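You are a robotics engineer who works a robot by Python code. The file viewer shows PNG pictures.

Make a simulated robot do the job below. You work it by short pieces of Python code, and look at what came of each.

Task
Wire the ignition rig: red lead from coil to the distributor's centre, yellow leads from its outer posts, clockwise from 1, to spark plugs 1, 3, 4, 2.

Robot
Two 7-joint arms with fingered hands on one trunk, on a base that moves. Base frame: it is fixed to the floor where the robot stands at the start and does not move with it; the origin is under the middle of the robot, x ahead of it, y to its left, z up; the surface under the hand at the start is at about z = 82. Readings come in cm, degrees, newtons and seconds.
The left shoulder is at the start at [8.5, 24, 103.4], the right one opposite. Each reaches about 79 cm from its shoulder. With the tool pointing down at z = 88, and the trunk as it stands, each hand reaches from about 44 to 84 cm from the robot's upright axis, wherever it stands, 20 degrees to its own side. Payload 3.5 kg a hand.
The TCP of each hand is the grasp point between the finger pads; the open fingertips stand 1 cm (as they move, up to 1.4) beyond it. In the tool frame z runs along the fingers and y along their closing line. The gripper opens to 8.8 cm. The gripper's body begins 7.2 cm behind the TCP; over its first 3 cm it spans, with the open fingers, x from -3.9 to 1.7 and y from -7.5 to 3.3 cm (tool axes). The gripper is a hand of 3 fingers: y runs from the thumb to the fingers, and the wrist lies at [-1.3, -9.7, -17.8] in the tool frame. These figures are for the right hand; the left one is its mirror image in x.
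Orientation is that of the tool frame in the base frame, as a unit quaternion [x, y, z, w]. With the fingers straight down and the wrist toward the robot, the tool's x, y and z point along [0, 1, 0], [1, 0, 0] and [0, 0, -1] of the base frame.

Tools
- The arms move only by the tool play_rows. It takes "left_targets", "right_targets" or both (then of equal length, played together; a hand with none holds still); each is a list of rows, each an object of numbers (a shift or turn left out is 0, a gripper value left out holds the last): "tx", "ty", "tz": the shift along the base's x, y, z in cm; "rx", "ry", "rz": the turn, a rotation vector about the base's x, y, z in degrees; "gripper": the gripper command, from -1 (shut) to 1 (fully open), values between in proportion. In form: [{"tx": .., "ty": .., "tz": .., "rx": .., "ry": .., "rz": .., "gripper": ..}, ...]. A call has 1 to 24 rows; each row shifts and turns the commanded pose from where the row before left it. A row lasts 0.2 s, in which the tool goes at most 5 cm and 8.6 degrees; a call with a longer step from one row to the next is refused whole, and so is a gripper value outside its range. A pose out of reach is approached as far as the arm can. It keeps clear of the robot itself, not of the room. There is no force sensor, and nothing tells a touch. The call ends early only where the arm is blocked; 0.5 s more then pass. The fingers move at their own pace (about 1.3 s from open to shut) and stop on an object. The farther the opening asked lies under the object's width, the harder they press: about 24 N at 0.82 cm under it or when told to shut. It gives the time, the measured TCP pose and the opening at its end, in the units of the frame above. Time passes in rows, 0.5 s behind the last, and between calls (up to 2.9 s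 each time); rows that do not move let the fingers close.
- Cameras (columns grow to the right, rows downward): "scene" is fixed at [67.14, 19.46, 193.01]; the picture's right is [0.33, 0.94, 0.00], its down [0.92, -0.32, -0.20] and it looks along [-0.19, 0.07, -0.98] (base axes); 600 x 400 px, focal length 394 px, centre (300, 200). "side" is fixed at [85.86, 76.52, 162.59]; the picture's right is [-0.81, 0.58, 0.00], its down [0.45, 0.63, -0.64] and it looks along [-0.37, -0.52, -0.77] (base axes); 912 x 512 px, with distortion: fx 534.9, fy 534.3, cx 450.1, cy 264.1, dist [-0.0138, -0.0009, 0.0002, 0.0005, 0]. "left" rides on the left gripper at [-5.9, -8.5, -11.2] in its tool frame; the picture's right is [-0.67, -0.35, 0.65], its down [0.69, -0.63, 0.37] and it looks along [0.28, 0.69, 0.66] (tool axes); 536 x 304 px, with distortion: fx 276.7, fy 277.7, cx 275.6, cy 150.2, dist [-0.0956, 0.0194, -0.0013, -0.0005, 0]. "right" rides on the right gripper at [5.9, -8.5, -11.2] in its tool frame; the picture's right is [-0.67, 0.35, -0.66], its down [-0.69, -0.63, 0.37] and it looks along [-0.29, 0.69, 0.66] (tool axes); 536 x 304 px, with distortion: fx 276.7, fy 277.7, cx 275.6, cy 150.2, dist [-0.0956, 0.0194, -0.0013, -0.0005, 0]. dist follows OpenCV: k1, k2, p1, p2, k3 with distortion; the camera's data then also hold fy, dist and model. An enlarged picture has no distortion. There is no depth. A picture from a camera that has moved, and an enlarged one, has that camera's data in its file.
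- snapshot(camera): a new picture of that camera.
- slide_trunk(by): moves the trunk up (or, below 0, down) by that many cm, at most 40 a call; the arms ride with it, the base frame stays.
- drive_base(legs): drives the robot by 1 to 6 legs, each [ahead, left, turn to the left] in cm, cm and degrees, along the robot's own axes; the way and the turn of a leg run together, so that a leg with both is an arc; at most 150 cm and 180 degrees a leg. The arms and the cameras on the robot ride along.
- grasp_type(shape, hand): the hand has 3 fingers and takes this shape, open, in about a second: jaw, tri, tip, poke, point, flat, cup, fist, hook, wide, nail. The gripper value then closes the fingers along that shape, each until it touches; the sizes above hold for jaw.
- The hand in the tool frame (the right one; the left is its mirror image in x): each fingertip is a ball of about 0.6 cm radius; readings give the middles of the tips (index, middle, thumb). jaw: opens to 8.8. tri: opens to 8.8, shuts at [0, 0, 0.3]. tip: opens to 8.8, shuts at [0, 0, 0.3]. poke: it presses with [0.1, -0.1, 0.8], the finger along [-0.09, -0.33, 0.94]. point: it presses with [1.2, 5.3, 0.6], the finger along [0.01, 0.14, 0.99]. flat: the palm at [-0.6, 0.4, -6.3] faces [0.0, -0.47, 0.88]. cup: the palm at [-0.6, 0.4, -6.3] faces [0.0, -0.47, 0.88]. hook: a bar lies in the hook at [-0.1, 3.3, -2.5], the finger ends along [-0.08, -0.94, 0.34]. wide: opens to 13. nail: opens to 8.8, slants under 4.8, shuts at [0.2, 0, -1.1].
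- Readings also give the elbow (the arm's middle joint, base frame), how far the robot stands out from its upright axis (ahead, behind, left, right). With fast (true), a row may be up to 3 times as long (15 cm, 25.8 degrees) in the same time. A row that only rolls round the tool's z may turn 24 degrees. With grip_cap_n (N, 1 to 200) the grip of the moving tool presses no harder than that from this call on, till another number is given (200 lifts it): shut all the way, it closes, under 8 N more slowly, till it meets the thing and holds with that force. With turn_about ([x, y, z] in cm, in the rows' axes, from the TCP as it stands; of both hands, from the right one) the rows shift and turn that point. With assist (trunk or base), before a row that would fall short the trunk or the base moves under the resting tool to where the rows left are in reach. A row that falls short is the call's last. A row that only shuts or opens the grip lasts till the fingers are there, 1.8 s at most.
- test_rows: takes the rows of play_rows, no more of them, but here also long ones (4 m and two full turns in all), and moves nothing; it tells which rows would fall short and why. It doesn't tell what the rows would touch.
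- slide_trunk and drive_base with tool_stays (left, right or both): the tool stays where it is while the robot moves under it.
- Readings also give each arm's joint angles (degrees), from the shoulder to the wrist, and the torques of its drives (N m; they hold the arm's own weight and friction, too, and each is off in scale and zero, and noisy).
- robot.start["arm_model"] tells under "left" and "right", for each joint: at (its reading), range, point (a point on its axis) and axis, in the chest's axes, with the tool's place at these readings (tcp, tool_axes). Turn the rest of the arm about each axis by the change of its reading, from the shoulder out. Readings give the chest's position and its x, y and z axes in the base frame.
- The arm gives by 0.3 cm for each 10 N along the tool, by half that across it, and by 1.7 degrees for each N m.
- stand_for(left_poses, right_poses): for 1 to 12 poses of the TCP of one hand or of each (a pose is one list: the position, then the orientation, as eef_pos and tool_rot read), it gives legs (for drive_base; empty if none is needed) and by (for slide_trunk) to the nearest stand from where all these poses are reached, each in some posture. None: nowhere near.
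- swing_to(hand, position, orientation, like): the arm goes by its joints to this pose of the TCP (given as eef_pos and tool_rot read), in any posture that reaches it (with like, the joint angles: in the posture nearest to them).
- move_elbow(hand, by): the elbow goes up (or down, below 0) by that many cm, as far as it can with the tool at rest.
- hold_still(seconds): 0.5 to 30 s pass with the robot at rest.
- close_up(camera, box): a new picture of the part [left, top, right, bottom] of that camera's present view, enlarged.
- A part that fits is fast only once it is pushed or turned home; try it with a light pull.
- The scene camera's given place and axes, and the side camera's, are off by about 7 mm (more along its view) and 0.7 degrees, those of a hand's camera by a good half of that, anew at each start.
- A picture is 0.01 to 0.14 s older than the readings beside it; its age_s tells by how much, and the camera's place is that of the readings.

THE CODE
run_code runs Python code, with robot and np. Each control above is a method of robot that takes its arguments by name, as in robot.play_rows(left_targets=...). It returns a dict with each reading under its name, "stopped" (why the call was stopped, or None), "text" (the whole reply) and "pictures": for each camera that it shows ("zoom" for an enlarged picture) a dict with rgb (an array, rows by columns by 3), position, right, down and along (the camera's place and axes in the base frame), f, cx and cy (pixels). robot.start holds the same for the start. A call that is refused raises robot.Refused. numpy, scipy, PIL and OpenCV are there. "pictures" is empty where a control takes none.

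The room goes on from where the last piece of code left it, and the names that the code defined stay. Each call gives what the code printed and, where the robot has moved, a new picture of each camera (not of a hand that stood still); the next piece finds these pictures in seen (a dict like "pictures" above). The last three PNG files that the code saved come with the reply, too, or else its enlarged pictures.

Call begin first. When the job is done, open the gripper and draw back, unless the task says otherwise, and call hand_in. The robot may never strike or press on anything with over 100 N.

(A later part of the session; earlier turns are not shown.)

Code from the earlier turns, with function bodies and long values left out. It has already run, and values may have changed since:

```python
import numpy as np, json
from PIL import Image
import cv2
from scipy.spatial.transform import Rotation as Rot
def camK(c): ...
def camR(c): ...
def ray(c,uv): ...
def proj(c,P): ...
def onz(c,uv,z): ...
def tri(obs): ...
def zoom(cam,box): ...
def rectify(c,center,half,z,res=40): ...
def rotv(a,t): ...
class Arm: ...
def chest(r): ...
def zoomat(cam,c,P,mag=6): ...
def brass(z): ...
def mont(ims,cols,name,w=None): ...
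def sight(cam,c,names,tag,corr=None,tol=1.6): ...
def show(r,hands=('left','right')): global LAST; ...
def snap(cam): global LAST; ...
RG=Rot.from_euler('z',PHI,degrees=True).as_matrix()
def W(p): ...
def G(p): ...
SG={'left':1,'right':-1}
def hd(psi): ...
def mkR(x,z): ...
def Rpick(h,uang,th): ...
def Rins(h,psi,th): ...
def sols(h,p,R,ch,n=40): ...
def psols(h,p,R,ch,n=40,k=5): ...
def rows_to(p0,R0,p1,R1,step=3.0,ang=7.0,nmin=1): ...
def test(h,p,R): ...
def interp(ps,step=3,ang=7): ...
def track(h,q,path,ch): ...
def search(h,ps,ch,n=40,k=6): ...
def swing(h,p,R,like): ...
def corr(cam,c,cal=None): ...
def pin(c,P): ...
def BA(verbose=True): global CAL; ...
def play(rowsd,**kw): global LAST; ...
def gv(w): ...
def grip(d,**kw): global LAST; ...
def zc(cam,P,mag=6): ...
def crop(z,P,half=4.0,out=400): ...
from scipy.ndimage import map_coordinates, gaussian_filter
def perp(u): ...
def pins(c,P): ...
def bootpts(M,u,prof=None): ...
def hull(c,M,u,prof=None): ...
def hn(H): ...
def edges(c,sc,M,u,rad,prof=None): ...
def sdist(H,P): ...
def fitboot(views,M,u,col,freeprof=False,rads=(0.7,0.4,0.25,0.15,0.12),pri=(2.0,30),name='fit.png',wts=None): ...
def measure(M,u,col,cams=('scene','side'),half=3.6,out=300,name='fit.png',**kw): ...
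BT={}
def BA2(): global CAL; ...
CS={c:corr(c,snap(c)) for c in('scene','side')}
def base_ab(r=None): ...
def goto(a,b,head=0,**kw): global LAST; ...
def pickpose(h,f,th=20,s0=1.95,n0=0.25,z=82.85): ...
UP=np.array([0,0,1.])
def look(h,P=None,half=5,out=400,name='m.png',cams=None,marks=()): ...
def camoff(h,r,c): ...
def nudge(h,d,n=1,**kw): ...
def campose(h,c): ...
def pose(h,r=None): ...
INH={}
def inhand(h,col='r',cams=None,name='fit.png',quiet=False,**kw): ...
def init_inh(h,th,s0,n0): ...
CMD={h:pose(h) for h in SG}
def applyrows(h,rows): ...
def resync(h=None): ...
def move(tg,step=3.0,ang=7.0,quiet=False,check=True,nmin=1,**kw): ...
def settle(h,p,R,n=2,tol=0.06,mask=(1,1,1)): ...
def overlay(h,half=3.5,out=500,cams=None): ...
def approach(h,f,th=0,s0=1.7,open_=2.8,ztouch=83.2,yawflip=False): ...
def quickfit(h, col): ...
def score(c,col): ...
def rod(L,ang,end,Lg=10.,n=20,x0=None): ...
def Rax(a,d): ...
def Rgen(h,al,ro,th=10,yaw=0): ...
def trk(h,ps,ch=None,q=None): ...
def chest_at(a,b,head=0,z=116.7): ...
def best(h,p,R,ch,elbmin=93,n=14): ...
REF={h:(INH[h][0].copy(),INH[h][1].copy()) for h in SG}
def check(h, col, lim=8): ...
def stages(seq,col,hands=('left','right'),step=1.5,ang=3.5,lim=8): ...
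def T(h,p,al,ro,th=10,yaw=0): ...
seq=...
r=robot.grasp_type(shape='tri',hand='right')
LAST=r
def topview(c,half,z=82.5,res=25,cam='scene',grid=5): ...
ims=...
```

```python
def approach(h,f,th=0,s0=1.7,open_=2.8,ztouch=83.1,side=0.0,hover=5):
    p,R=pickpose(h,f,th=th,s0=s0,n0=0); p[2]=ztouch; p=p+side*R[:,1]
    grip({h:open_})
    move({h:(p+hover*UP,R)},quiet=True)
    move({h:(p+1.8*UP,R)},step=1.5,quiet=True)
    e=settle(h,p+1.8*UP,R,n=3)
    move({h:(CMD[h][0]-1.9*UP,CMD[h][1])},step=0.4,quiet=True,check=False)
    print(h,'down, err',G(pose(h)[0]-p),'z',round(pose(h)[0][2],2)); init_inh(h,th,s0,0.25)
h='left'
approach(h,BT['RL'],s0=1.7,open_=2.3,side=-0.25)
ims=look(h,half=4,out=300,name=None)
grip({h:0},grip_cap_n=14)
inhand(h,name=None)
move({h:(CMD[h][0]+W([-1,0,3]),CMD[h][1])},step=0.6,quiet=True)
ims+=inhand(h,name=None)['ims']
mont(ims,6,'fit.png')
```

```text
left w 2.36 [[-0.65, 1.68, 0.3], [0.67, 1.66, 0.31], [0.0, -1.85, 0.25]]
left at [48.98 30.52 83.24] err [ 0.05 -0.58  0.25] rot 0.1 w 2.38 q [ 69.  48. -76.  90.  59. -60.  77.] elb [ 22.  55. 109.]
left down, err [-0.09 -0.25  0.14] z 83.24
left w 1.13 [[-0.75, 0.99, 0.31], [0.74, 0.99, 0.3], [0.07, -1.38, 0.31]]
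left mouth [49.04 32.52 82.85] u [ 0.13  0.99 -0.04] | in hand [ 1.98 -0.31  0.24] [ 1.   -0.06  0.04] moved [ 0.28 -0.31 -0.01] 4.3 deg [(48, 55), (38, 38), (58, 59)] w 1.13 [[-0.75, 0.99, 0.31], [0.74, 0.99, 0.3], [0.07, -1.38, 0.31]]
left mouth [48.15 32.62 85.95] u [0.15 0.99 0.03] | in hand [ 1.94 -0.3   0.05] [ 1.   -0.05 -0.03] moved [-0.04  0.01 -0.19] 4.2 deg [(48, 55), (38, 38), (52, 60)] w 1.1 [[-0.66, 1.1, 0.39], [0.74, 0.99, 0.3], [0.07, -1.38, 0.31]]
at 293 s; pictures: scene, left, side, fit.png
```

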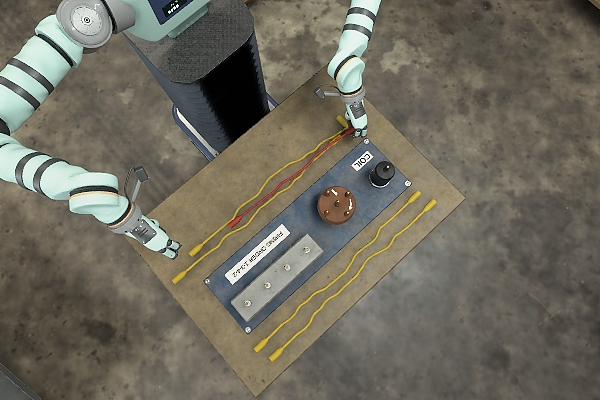

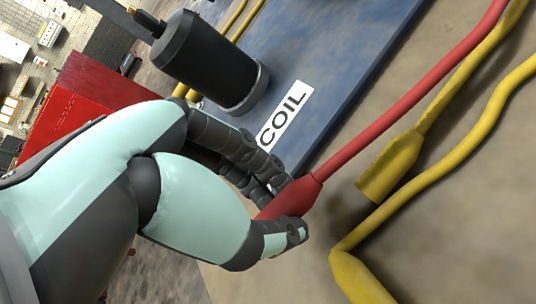

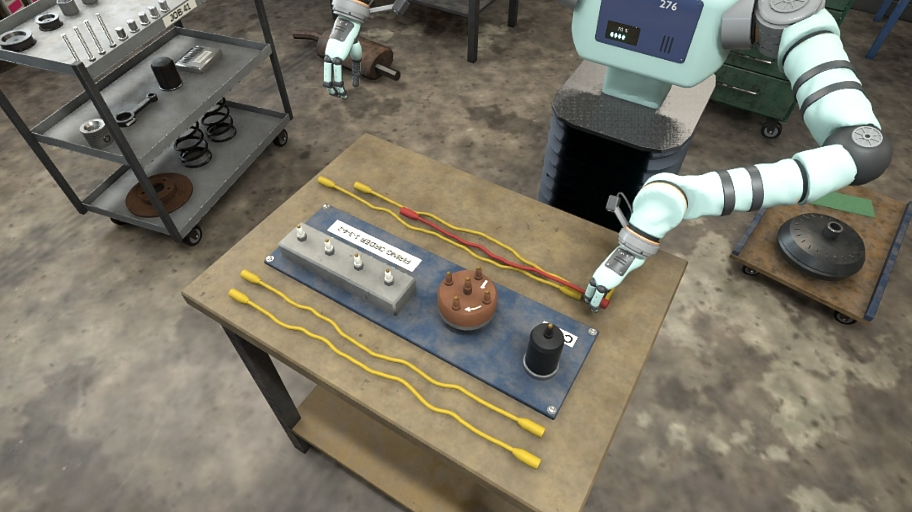

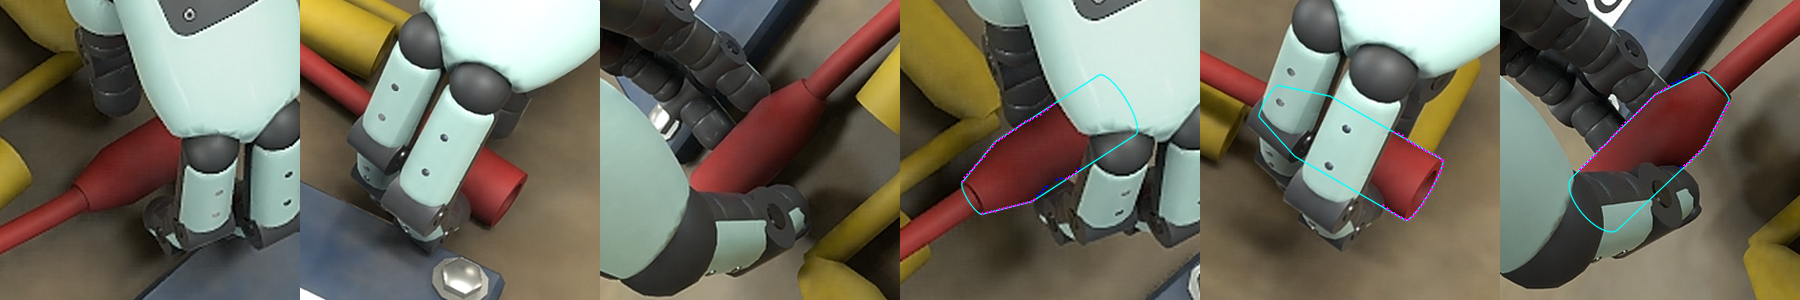

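```python
h='left'; REF[h]=(INH[h][0].copy(),INH[h][1].copy()); ims=[]
def stages3(seq,col,hands,lim=8,step=1.5,ang=3.5):
    ims=[]
    for k,tg in enumerate(seq):
        move(tg,step=step,ang=ang,quiet=True); bad=False; ims=[]
        for h in hands:
            f=inhand(h,col,name=None,quiet=True); m,u=INH[h]; m0,u0=REF[h]; ims+=f['ims']
            c=m-u*(m@u)+0; c0=m0-u0*(m0@u0)
            d=np.degrees(np.arccos(np.clip(u@u0,-1,1)))
            print(k,h,'u',u,'s %.2f'%(m@u),'off',c,'d %.1f'%d,'w',LAST[h+'_gripper_width'],[s[0] for s in f['st']],np.round(LAST[h+'_joint angles']).astype(int))
            bad|= d>lim or np.linalg.norm(c-c0)>0.35 or LAST[h+'_gripper_width']<0.7
        if bad: print('HALT'); break
    mont(ims,3,'fit.png'); return not bad
seq=[{h:T(h,[45,29.5,91],0,0,0)},{h:T(h,[44,28,96],0,0,0)},{h:T(h,[44,27,98],0,20,0)},{h:T(h,[45,26,100],0,40,0)},{h:T(h,[46,25,102],0,60,0)},{h:T(h,[47,24,104],0,80,0)}]
stages3(seq,'r',[h])
```

```text
0 left u [ 1.   -0.04 -0.07] s 1.91 off [-0.   -0.22  0.08] d 2.3 w 1.1 [54, 40, 60] [ 76  51 -74 106  68 -84 102]
1 left u [ 0.99 -0.03 -0.1 ] s 1.93 off [ 0.02 -0.1   0.25] d 4.1 w 1.1 [53, 39, 62] [ 82  52 -73 110  77 -92 106]
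2 left u [ 0.99 -0.01 -0.14] s 1.89 off [ 0.02 -0.13  0.14] d 6.7 w 1.1 [51, 35, 55] [ 79  53 -75 121  54 -98 122]
3 left u [ 0.99  0.01 -0.17] s 1.89 off [ 0.02 -0.15  0.08] d 8.7 w 1.09 [38, 41, 19] [  75   50  -79  123   31 -106  131]
HALT
at 300 s; pictures: scene, left, side, fit.png
```

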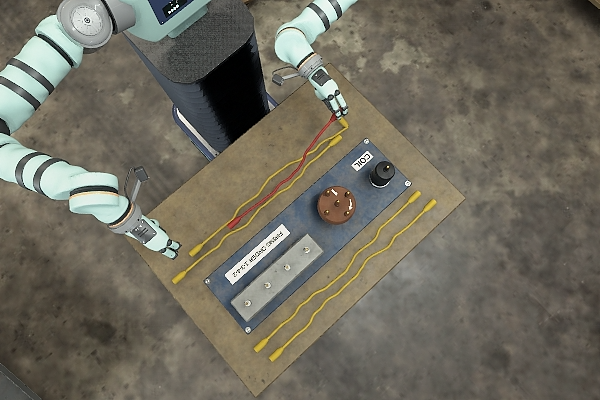

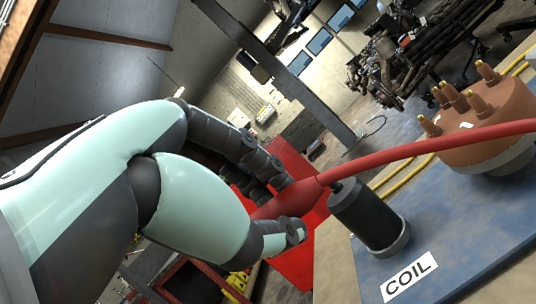

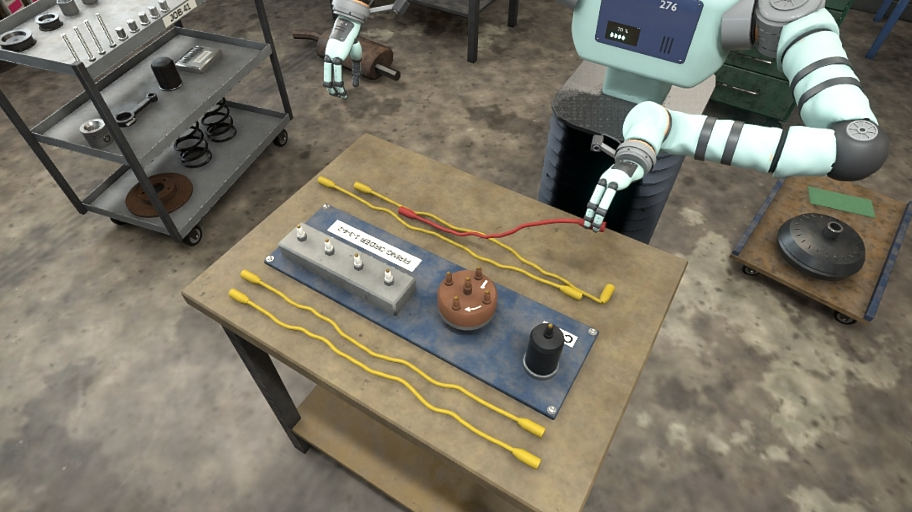

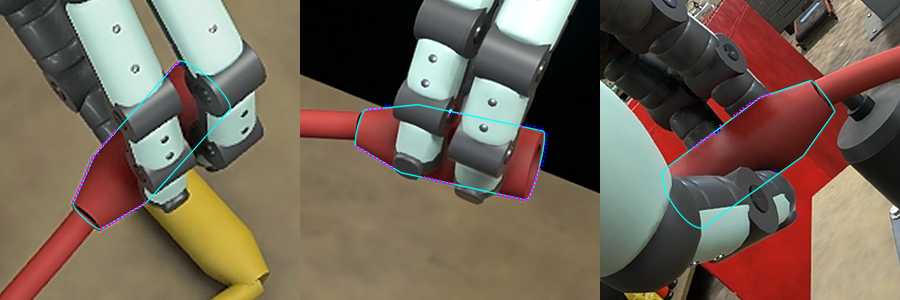

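```python
h='left'
for k in range(3):
    LAST=robot.hold_still(seconds=1.5); f=inhand(h,'r',cams=('scene','side'),name=None,quiet=True); print(INH[h],LAST[h+'_gripper_width'],LAST[h+'_fingertips'])
from scipy.ndimage import distance_transform_edt
def trace(P0,d0,col,L,cams=('scene','side'),center=None,mag=2.5,ds=1.5):
    zs=[zc(c,center,mag) for c in cams]; Ds=[]
    for z in zs:
        m=score(z,col)>0; D=gaussian_filter(distance_transform_edt(m)-distance_transform_edt(~m),1.0); Ds.append(D)
    pts=[np.array(P0)];d=np.array(d0)
    for k in range(int(L/ds)):
        a,b=perp(d); lim=1.4 if k==0 else 0.6
        g=np.linspace(-lim,lim,41); X,Y=np.meshgrid(g,g); V=d+X.ravel()[:,None]*a+Y.ravel()[:,None]*b; V/=np.linalg.norm(V,axis=1)[:,None]
        sc=-0.03*(X.ravel()**2+Y.ravel()**2)*(k>0)
        for z,D in zip(zs,Ds):
            for t in(0.6,1.0,1.4):
                uv=pins(z,pts[-1]+ds*t*V); v=map_coordinates(D,[uv[:,1],uv[:,0]],order=1,mode='nearest')*pin(z,pts[-1])[1]/z['f']; sc=sc+np.maximum(v,-0.6)
        d=V[np.argmax(sc)]; pts.append(pts[-1]+ds*d)
    pts=np.array(pts); ims=[]
    for z in zs:
        im=z['rgb'].copy()
        for uv in pins(z,pts): cv2.circle(im,(int(uv[0]),int(uv[1])),2,(0,255,255),-1)
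        ims.append(im)
    return pts,ims
pts,ims=trace(f['M']-4.2*f['u'],-f['u'],'r',39,center=W([45,10,88]),mag=3)
print(G(f['u'])); g=G(pts); d=np.diff(g,axis=0); print(np.c_[g[1:],np.degrees(np.arctan2(d[:,2],np.hypot(d[:,0],d[:,1])))].round(1)); mont(ims,2,'m.png')
```

```text
(array([ 1.87, -0.14, -0.25]), array([ 0.99,  0.01, -0.17])) 1.09 [[-0.69, 0.96, 0.3], [0.74, 0.99, 0.3], [0.09, -1.32, 0.25]]
(array([ 1.87, -0.14, -0.25]), array([ 0.99,  0.01, -0.17])) 1.09 [[-0.69, 0.96, 0.3], [0.74, 0.99, 0.3], [0.09, -1.32, 0.25]]
(array([ 1.87, -0.15, -0.24]), array([ 0.99,  0.01, -0.17])) 1.09 [[-0.69, 0.96, 0.3], [0.74, 0.99, 0.3], [0.09, -1.32, 0.25]]
[-0.1   0.99  0.14]
[[ 45.3  22.1  98.9 -20. ]
 [ 45.4  20.7  98.3 -23.4]
 [ 45.5  19.4  97.6 -30.8]
 [ 45.6  18.2  96.7 -33.1]
 [ 45.7  16.9  95.9 -34.3]
 [ 45.8  15.7  95.1 -34.3]
 [ 45.9  14.5  94.2 -36.8]
 [ 46.2  13.5  93.1 -44.6]
 [ 46.6  12.5  92.1 -43.5]
 [ 46.8  11.4  91.1 -42.5]
 [ 46.9  10.2  90.1 -39.4]
 [ 46.8   9.   89.3 -33.8]
 [ 46.8   7.8  88.4 -37.4]
 [ 46.5   6.5  87.6 -28.4]
 [ 46.2   5.1  87.1 -22.5]
 [ 46.1   3.8  86.4 -27.8]
 [ 46.2   2.5  85.6 -29.2]
 [ 46.2   1.2  85.  -25.8]
 [ 45.9  -0.3  84.5 -17.9]
 [ 45.8  -1.7  84.  -18.8]
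 [ 45.6  -3.1  83.6 -15.9]
 [ 45.4  -4.6  83.4  -8.8]
 [ 45.2  -6.1  83.3  -5. ]
 [ 45.2  -7.5  83.1  -6. ]
 [ 45.1  -9.   83.   -5.1]
 [ 45.1 -10.5  82.9  -2.1]]
at 304 s; pictures: scene, side, m.png
```

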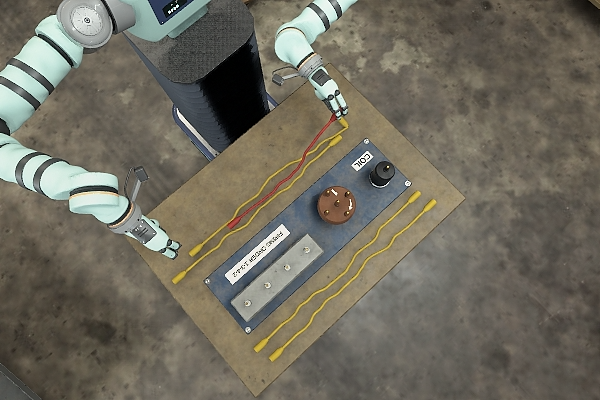

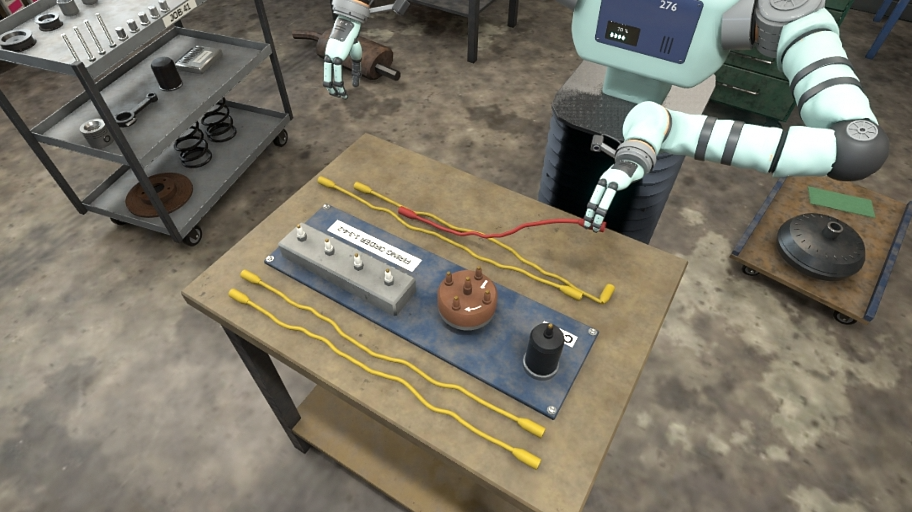

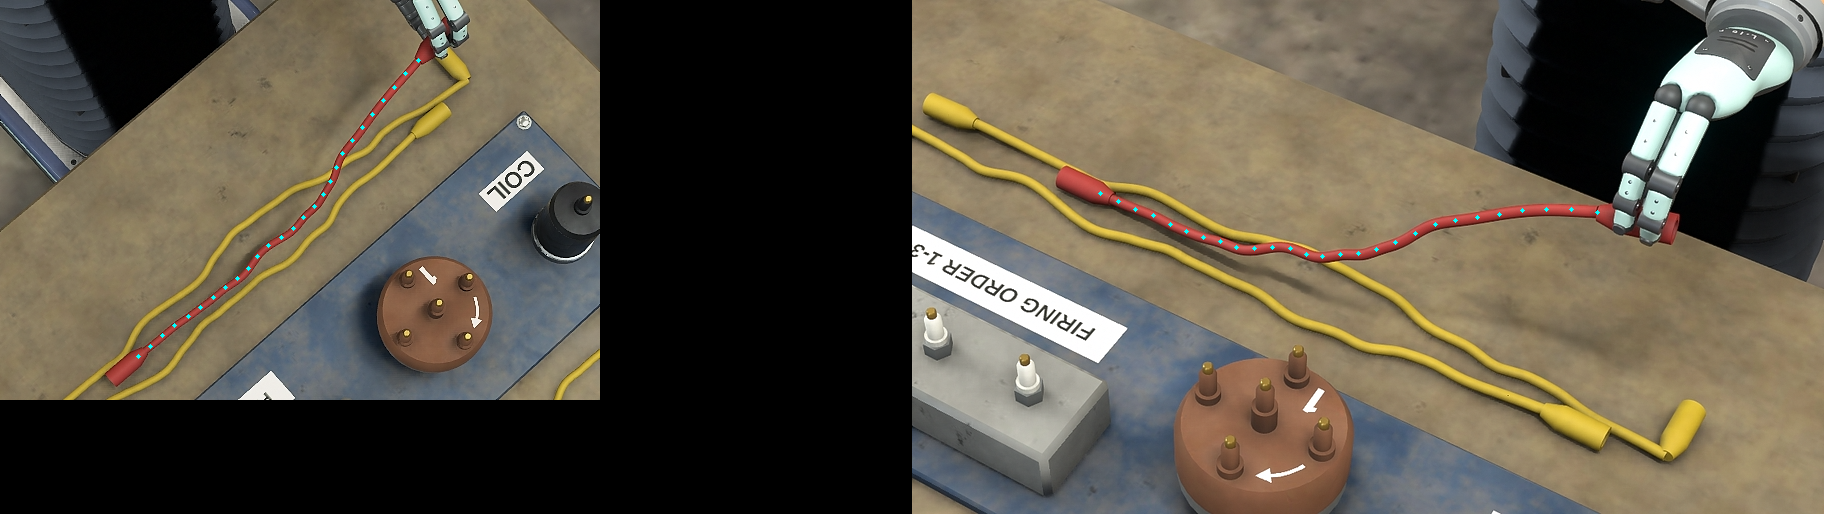

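```python
h='left'; REF[h]=(INH[h][0].copy(),INH[h][1].copy())
seq=[{h:T(h,[46,26,101],0,60,0)},{h:T(h,[47,26,102],0,80,0)},{h:T(h,[47,26,101],20,80,0)},{h:T(h,[47,25.5,100],40,80,0)},{h:T(h,[47,25,99],60,80,0)}]
stages3(seq,'r',[h],lim=10)
```

```text
0 left u [ 0.97  0.06 -0.24] s 1.98 off [-0.   -0.14 -0.04] d 4.5 w 1.1 [41, 49, 49] [  70   46  -85  119    6 -111  139]
1 left u [ 0.97  0.06 -0.24] s 1.98 off [-0.   -0.14 -0.04] d 4.5 w 0.68 [0, 0, 0] [  68   42  -90  107  -15 -116  149]
HALT
at 308 s; pictures: scene, left, side, fit.png
```

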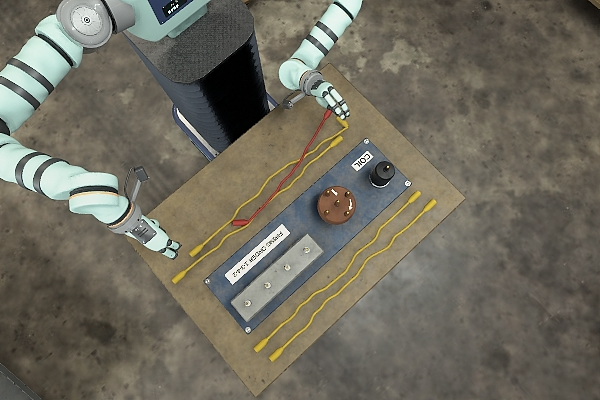

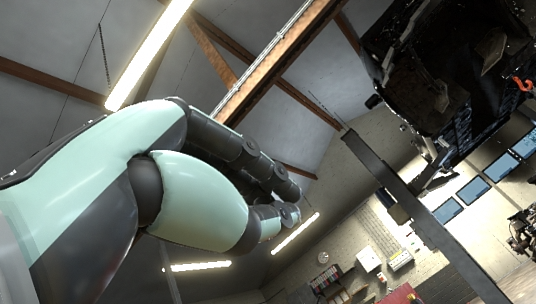

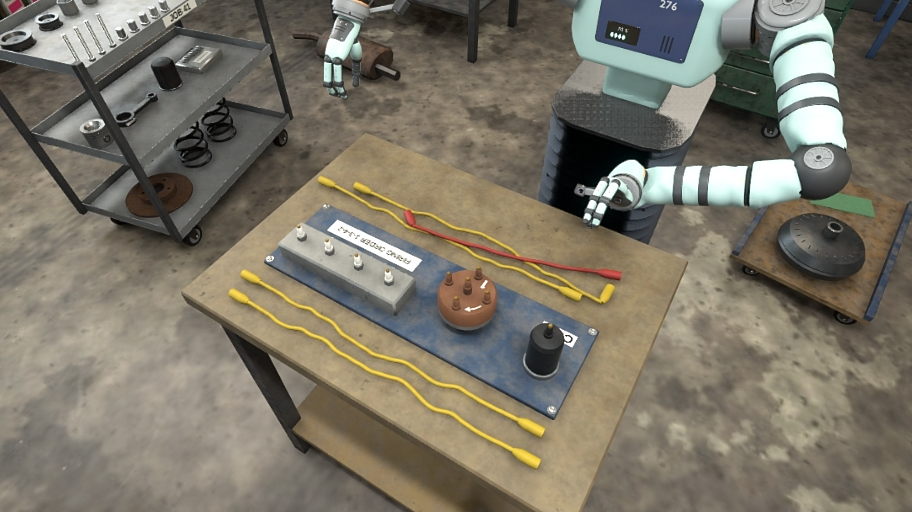

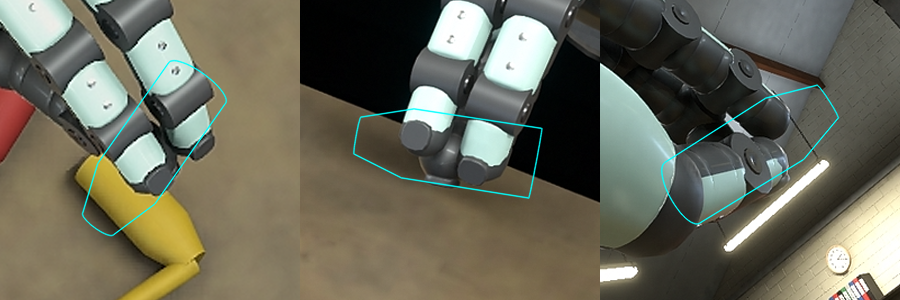

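```python
move({'left':(W([44,44,108]),Rpick('left',90,0))},quiet=True)
Image.fromarray(topview((42,8),(9,30),res=25)).save('m.png')
P=W([44,-8,83]); P2=W([38,30,83])
mont([crop(zc('side',P,6),P,6,500)['rgb'],crop(zc('side',P2,6),P2,6,500)['rgb'],crop(zc('right',P,2),P,6,500)['rgb']],3,'m2.png')
```

```text
at 311 s; pictures: scene, left, side, m.png, m2.png
```

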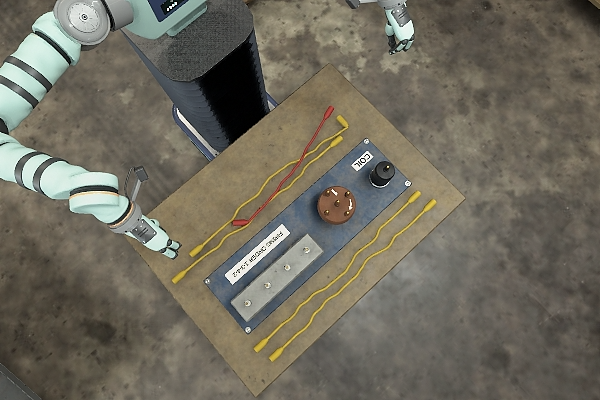

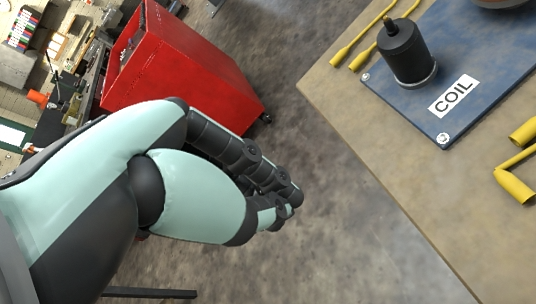

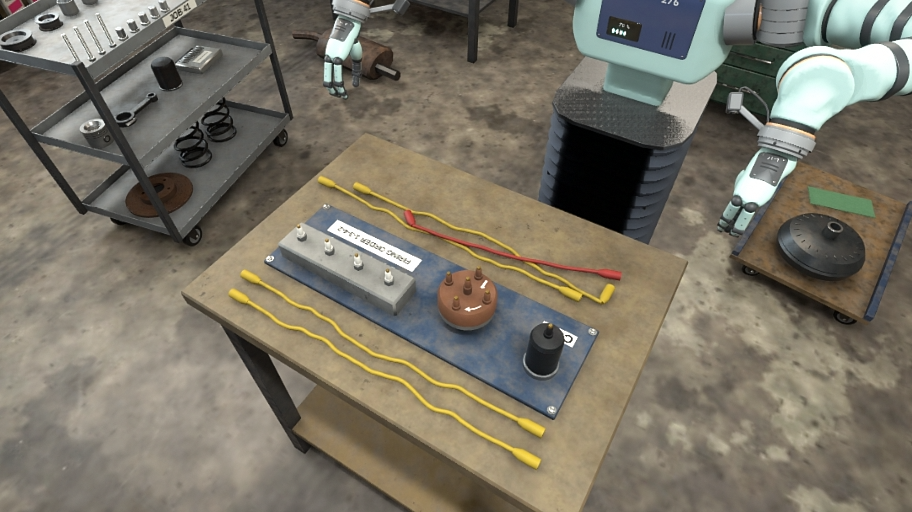

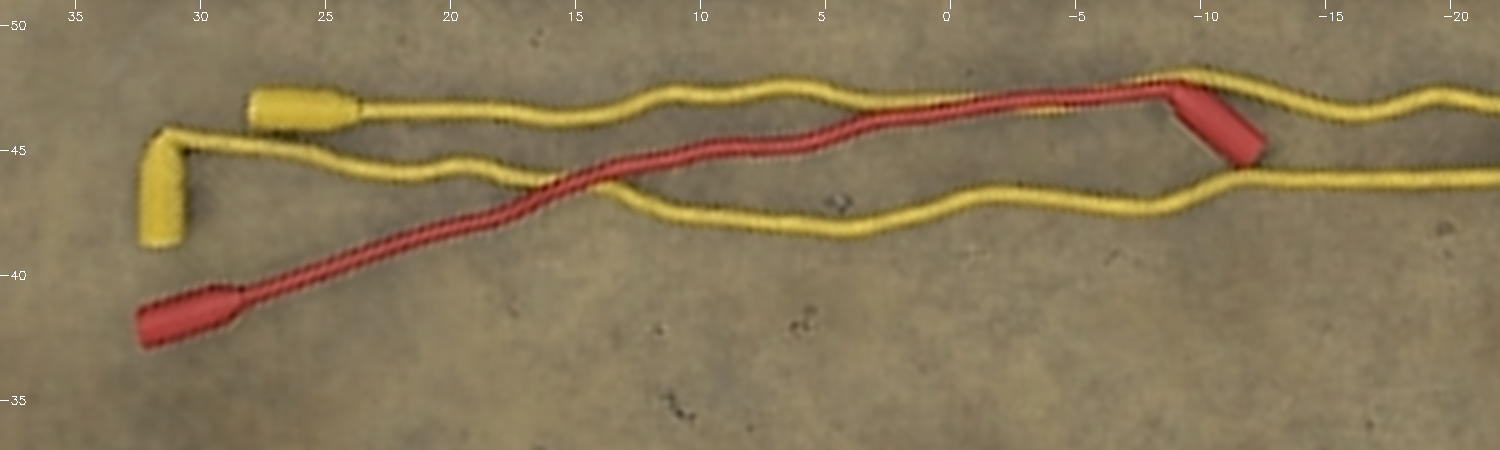

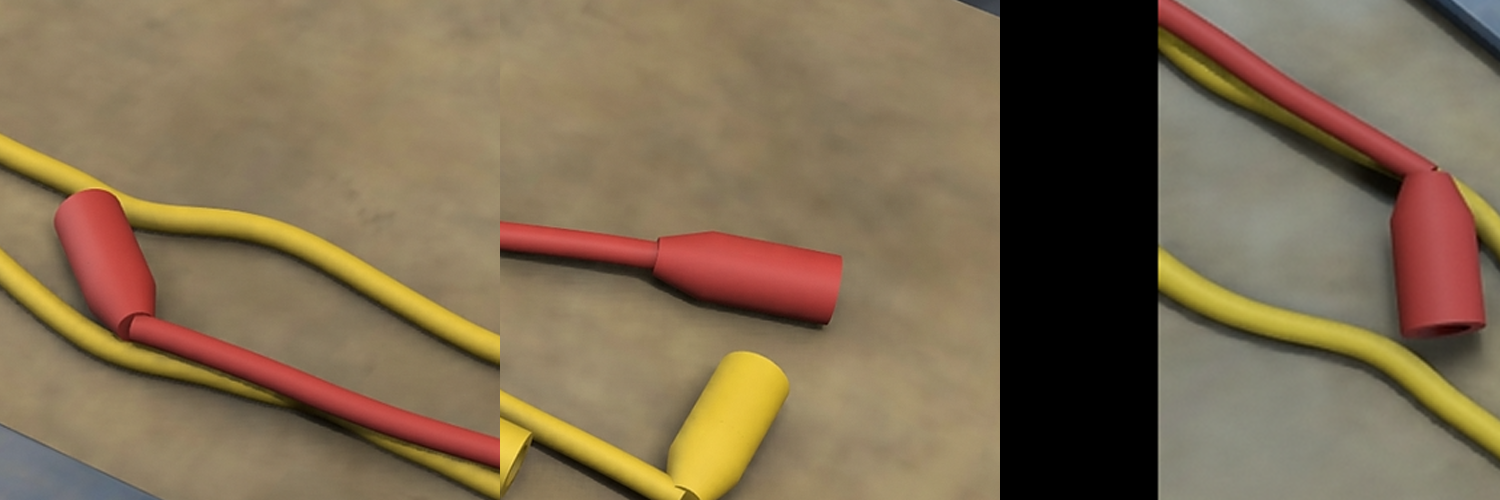

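```python
h='left'
f=measure(W([37.7,32.4,82.85]),hd(105),'r',name=None,rads=(1.0,0.7,0.4,0.25,0.15,0.12),half=5); BT['RL']=f; print(G(f['M']),G(f['u']),f['st'])
approach(h,f,s0=1.6,open_=2.8,ztouch=83.1)
print(LAST[h+'_joint torques'])
grip({h:0},grip_cap_n=12)
def rep(tag,col='r'):
    f=inhand(h,col,name=None,quiet=True); m,u=INH[h]; c=m-u*(m@u)
    print(tag,'u',u,'s %.2f'%(m@u),'off',c,'w',LAST[h+'_gripper_width'],[s[0] for s in f['st']],'tq',LAST[h+'_joint torques'][3:]); return f
rep('closed')
move({h:(CMD[h][0]+W([0,-0.5,4]),CMD[h][1])},step=0.6,quiet=True); rep('lifted')
for k in range(4): play({h:[dict(tx=0.0)]*3})
rep('idle rows')
for k in range(2):
    for s in(1,-1): move({h:(CMD[h][0]+W([0,0,1.5*s]),CMD[h][1])},step=0.75,quiet=True,check=False)
    rep('up-down')
for k in range(2):
    for s in(-1,1): move({h:(CMD[h][0]+W([3*s,0,0]),CMD[h][1])},step=1.5,quiet=True,check=False)
    f=rep('sideways')
mont(f['ims'],3,'fit.png')
```

```text
[38.   32.11 82.84] [-0.29  0.96  0.  ] [(101, 101), (106, 106)]
left w 2.76 [[-0.76, 2.01, 0.35], [0.73, 1.95, 0.3], [0.0, -1.93, 0.19]]
left down, err [-0.29 -0.23  0.01] z 83.11
[8.04, 4.15, 5.15, 1.0, -0.14, -0.21, -0.13]
left w 1.45 [[-0.73, 1.32, 0.38], [0.68, 1.24, 0.46], [-0.01, -1.52, 0.24]]
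closed u [ 1.   -0.01  0.02] s 1.72 off [-0.    0.05  0.35] w 1.45 [74, 35, 61] tq [1.04, -0.06, -0.17, -0.12]
lifted u [ 1.   -0.02 -0.05] s 1.71 off [ 0.   -0.08  0.11] w 1.14 [75, 34, 62] tq [0.68, -0.3, -0.25, -0.12]
idle rows u [ 1.    0.   -0.08] s 1.71 off [ 0.01 -0.11  0.14] w 1.01 [74, 35, 53] tq [0.38, -0.38, -0.29, -0.09]
up-down u [ 1.    0.01 -0.1 ] s 1.60 off [ 0.02 -0.05  0.22] w 1.0 [72, 33, 69] tq [0.47, -0.45, -0.23, -0.11]
up-down u [ 0.99  0.01 -0.1 ] s 1.63 off [ 0.02 -0.04  0.24] w 1.0 [74, 31, 69] tq [0.14, -0.44, -0.27, -0.08]
sideways u [ 1.    0.01 -0.1 ] s 1.53 off [ 0.02 -0.05  0.22] w 1.0 [67, 31, 60] tq [0.49, -0.44, -0.3, -0.08]
sideways u [ 1.   -0.02 -0.04] s 1.64 off [ 0.   -0.09  0.11] w 1.07 [75, 36, 66] tq [0.76, -0.44, -0.34, -0.07]
at 332 s; pictures: scene, left, side, fit.png
```

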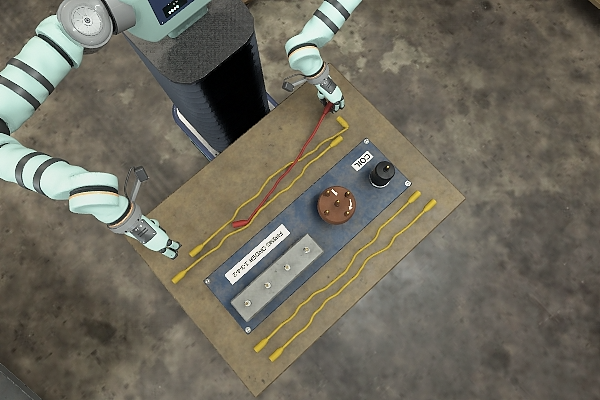

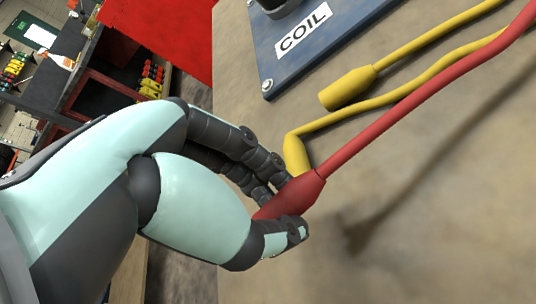

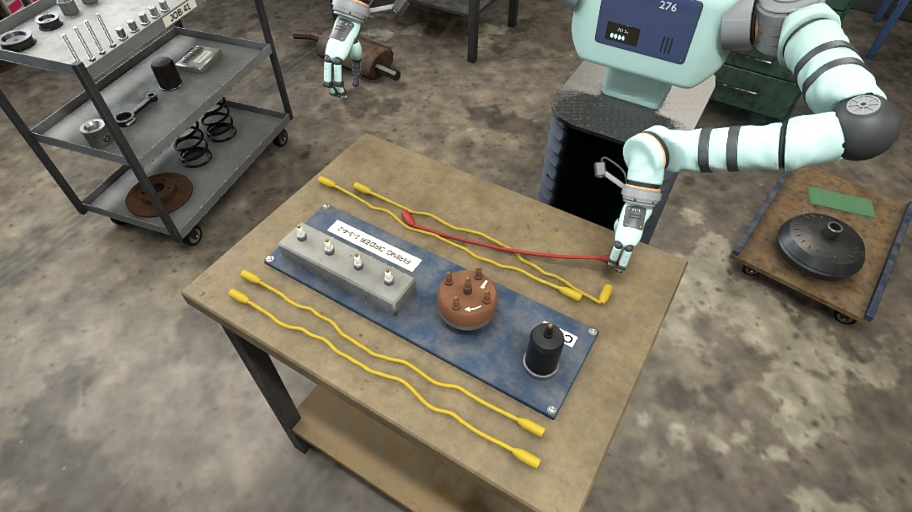

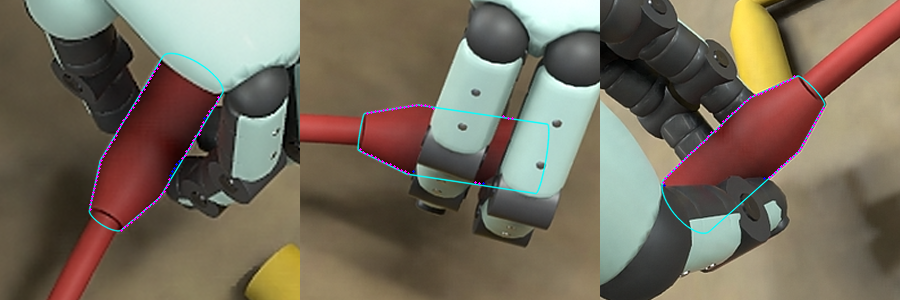

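```python
h='left'
move({h:(CMD[h][0]+W([-1.5,0.5,-3.8]),CMD[h][1])},step=0.8,quiet=True,check=False)
grip({h:2.8})
move({h:(CMD[h][0]+W([0,0,5]),CMD[h][1])},step=1.5,quiet=True,check=False)
p,R=pose(h); m,u=INH[h]
f=measure(p+R@m-5.1*UP,R@u,'r',cams=('scene','side','left'),name=None,rads=(1.0,0.7,0.4,0.25,0.15,0.12),half=5); BT['RL']=f; print(G(f['M']),G(f['u']),f['st'])
approach(h,f,s0=5.9,open_=2.0,ztouch=83.0)
print(LAST[h+'_joint torques'])
grip({h:0},grip_cap_n=12)
ims=look(h,half=6,name=None)
move({h:(CMD[h][0]+W([0,-1,7]),CMD[h][1])},step=0.7,quiet=True,check=False)
LAST=robot.hold_still(seconds=1.5); print(LAST[h+'_gripper_width'],LAST[h+'_fingertips'])
ims+=look(h,half=6,name=None); mont(ims,3,'m.png')
```

```text
left w 2.64 [[-0.84, 1.93, 0.4], [0.69, 1.92, 0.27], [-0.05, -2.1, 0.26]]
[36.34 31.93 82.8 ] [-0.29  0.96  0.01] [(49, 97), (106, 106), (79, 105)]
left w 1.92 [[-0.73, 1.55, 0.4], [0.76, 1.62, 0.34], [0.0, -1.58, 0.18]]
left down, err [ 0.12 -0.05  0.09] z 83.09
[7.06, 3.3, 3.87, 1.11, 0.42, 0.06, -0.17]
left w 0.25 [[-0.82, 0.73, 0.43], [0.75, 0.73, 0.39], [0.0, -1.3, 0.48]]
0.02 [[-0.81, 0.28, 0.45], [0.75, 0.41, 0.54], [0.02, -1.17, 0.43]]
at 348 s; pictures: scene, left, side, m.png
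```

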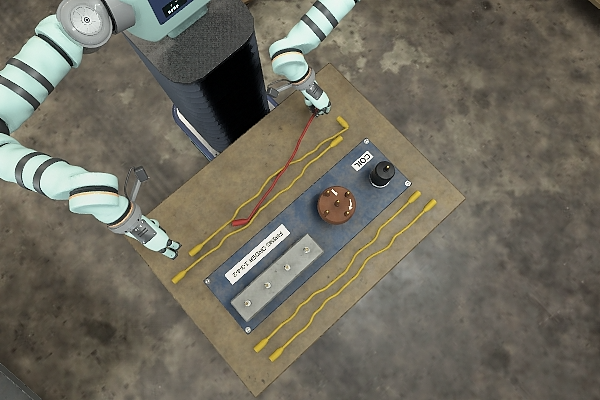

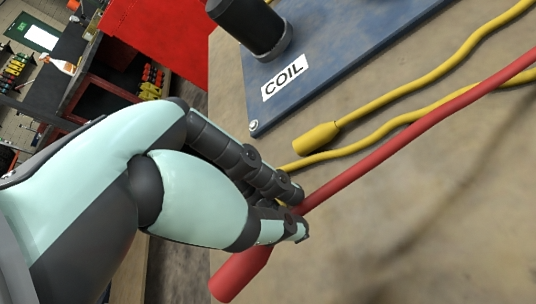

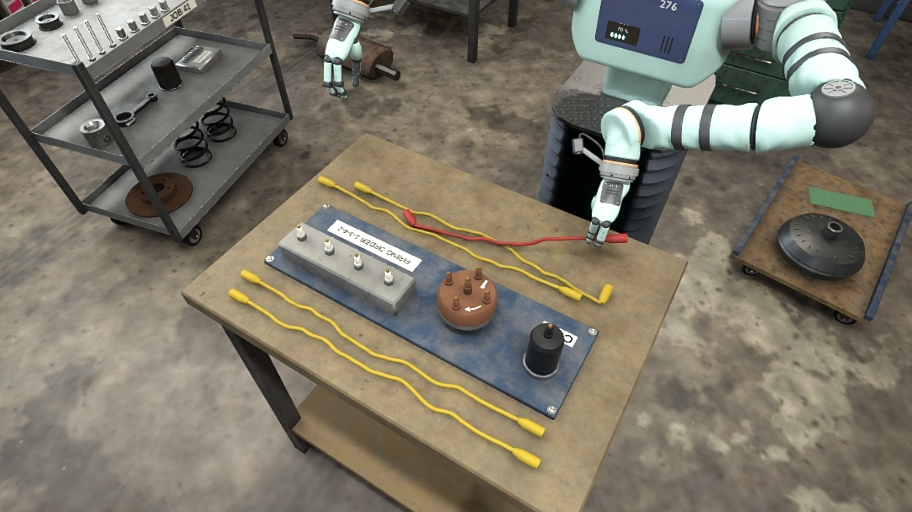

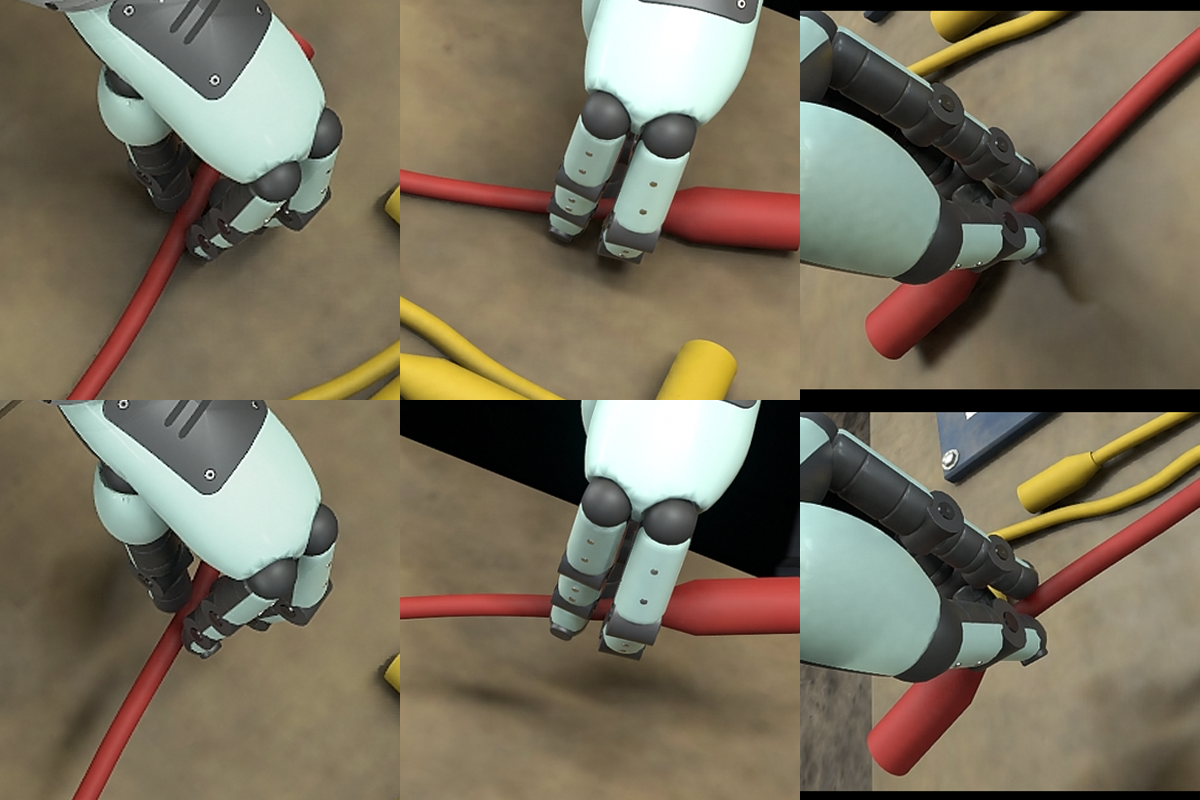

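```python
h='left'
INH[h]=(np.array([5.9,-0.3,-0.4]),np.array([0.99,0,-0.12]))
f=inhand(h,'r',rads=(1.5,1.0,0.7,0.4,0.25,0.15,0.12),half=5,name=None); REF[h]=INH[h]
pS,RS=CMD[h]; print(G(pS))
seq=[{h:(pS+W([0.3*k,-0.3*k,0.35*k]),Rot.from_rotvec(RS[:,1]*np.radians(-12*k)).as_matrix()@RS)} for k in range(1,8)]
stages3(seq,'r',[h],lim=20)
```

```text
left mouth [35.04 30.63 90.01] u [-0.46  0.88  0.12] | in hand [ 5.92 -1.34 -0.01] [ 0.97 -0.19 -0.12] moved [ 0.02 -1.04  0.39] 11.6 deg [(0, 0), (68, 84), (84, 85)] w 0.02 [[-0.81, 0.28, 0.45], [0.75, 0.41, 0.54], [0.02, -1.17, 0.43]]
[38.08 25.64 89.81]
0 left u [ 0.97 -0.18 -0.13] s 5.94 off [ 0.02 -0.29  0.57] d 0.4 w 0.02 [31, 77, 83] [ 86  50 -91 120  66 -91 148]
HALT
at 349 s; pictures: scene, left, side, fit.png
```

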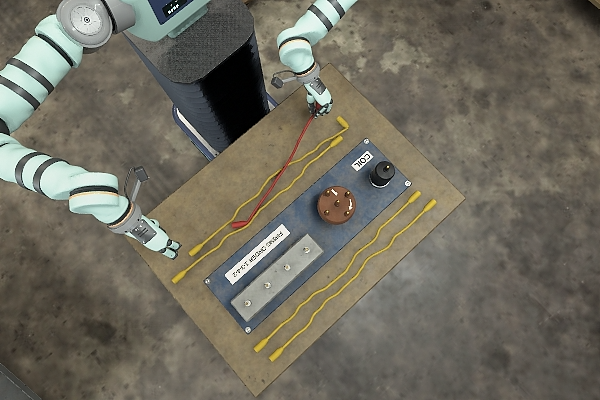

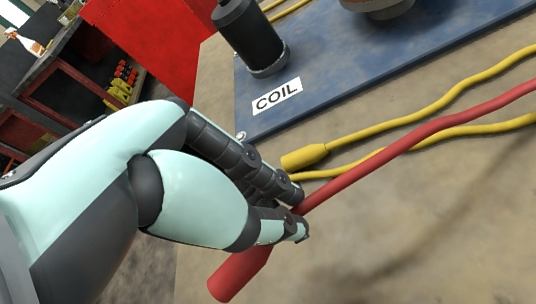

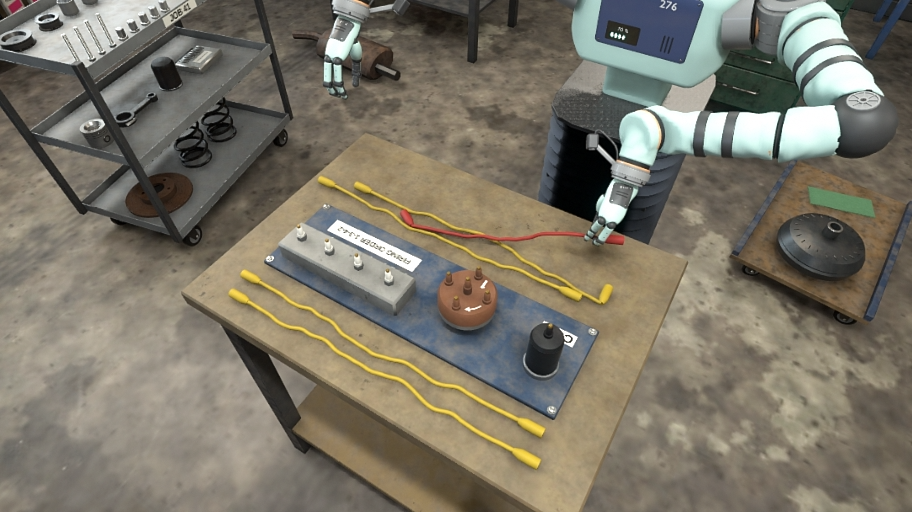

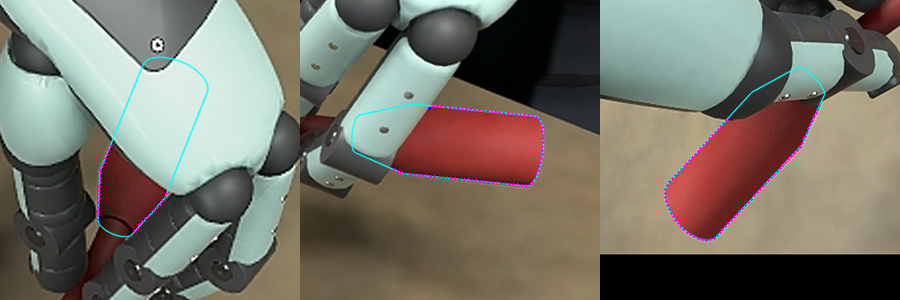

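```python
def stages3(seq,col,hands,lim=8,step=1.5,ang=3.5,wmin=-1,offlim=0.5):
    ims=[]
    for k,tg in enumerate(seq):
        move(tg,step=step,ang=ang,quiet=True); bad=False; ims=[]
        for h in hands:
            f=inhand(h,col,name=None,quiet=True); m,u=INH[h]; m0,u0=REF[h]; ims+=f['ims']
            c=m-u*4.2; c0=m0-u0*4.2
            d=np.degrees(np.arccos(np.clip(u@u0,-1,1)))
            print(k,h,'u',u,'tail',c,'d %.1f'%d,'uw',G(f['u']),'w',LAST[h+'_gripper_width'],[s[0] for s in f['st']],np.round(LAST[h+'_joint angles']).astype(int))
            bad|= d>lim or np.linalg.norm(c-c0)>offlim or LAST[h+'_gripper_width']<wmin or sum(s[0] for s in f['st'])<50
        if bad: print('HALT'); break
    mont(ims,3,'fit.png'); return not bad
stages3(seq[1:],'r',[h],lim=15,offlim=0.7)
```

```text
0 left u [ 0.97 -0.17 -0.15] tail [ 1.89 -0.73  0.3 ] d 2.0 uw [-0.44  0.86 -0.26] w 0.02 [2, 60, 63] [ 79  55 -87 123  53 -80 149]
1 left u [ 0.97 -0.17 -0.17] tail [ 1.75 -0.56  0.34] d 3.3 uw [-0.41  0.8  -0.43] w 0.02 [33, 54, 81] [ 73  59 -84 124  38 -67 152]
2 left u [ 0.96 -0.18 -0.22] tail [ 1.65 -0.58  0.29] d 5.6 uw [-0.39  0.72 -0.57] w 0.02 [4, 24, 80] [ 61  61 -76 124  23 -57 154]
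3 left u [ 0.96 -0.16 -0.22] tail [ 1.69 -0.58  0.3 ] d 6.1 uw [-0.34  0.6  -0.73] w 0.02 [4, 23, 80] [ 45  58 -63 121  10 -45 154]
4 left u [ 0.96 -0.15 -0.24] tail [ 1.78 -0.52  0.37] d 7.4 uw [-0.29  0.46 -0.84] w 0.02 [5, 23, 80] [ 31  51 -50 116  -2 -31 150]
5 left u [ 0.96 -0.14 -0.24] tail [ 1.6  -0.6   0.17] d 7.5 uw [-0.23  0.29 -0.93] w 0.02 [9, 23, 73] [ 21  41 -39 111 -11 -16 146]
at 357 s; pictures: scene, left, side, fit.png
```

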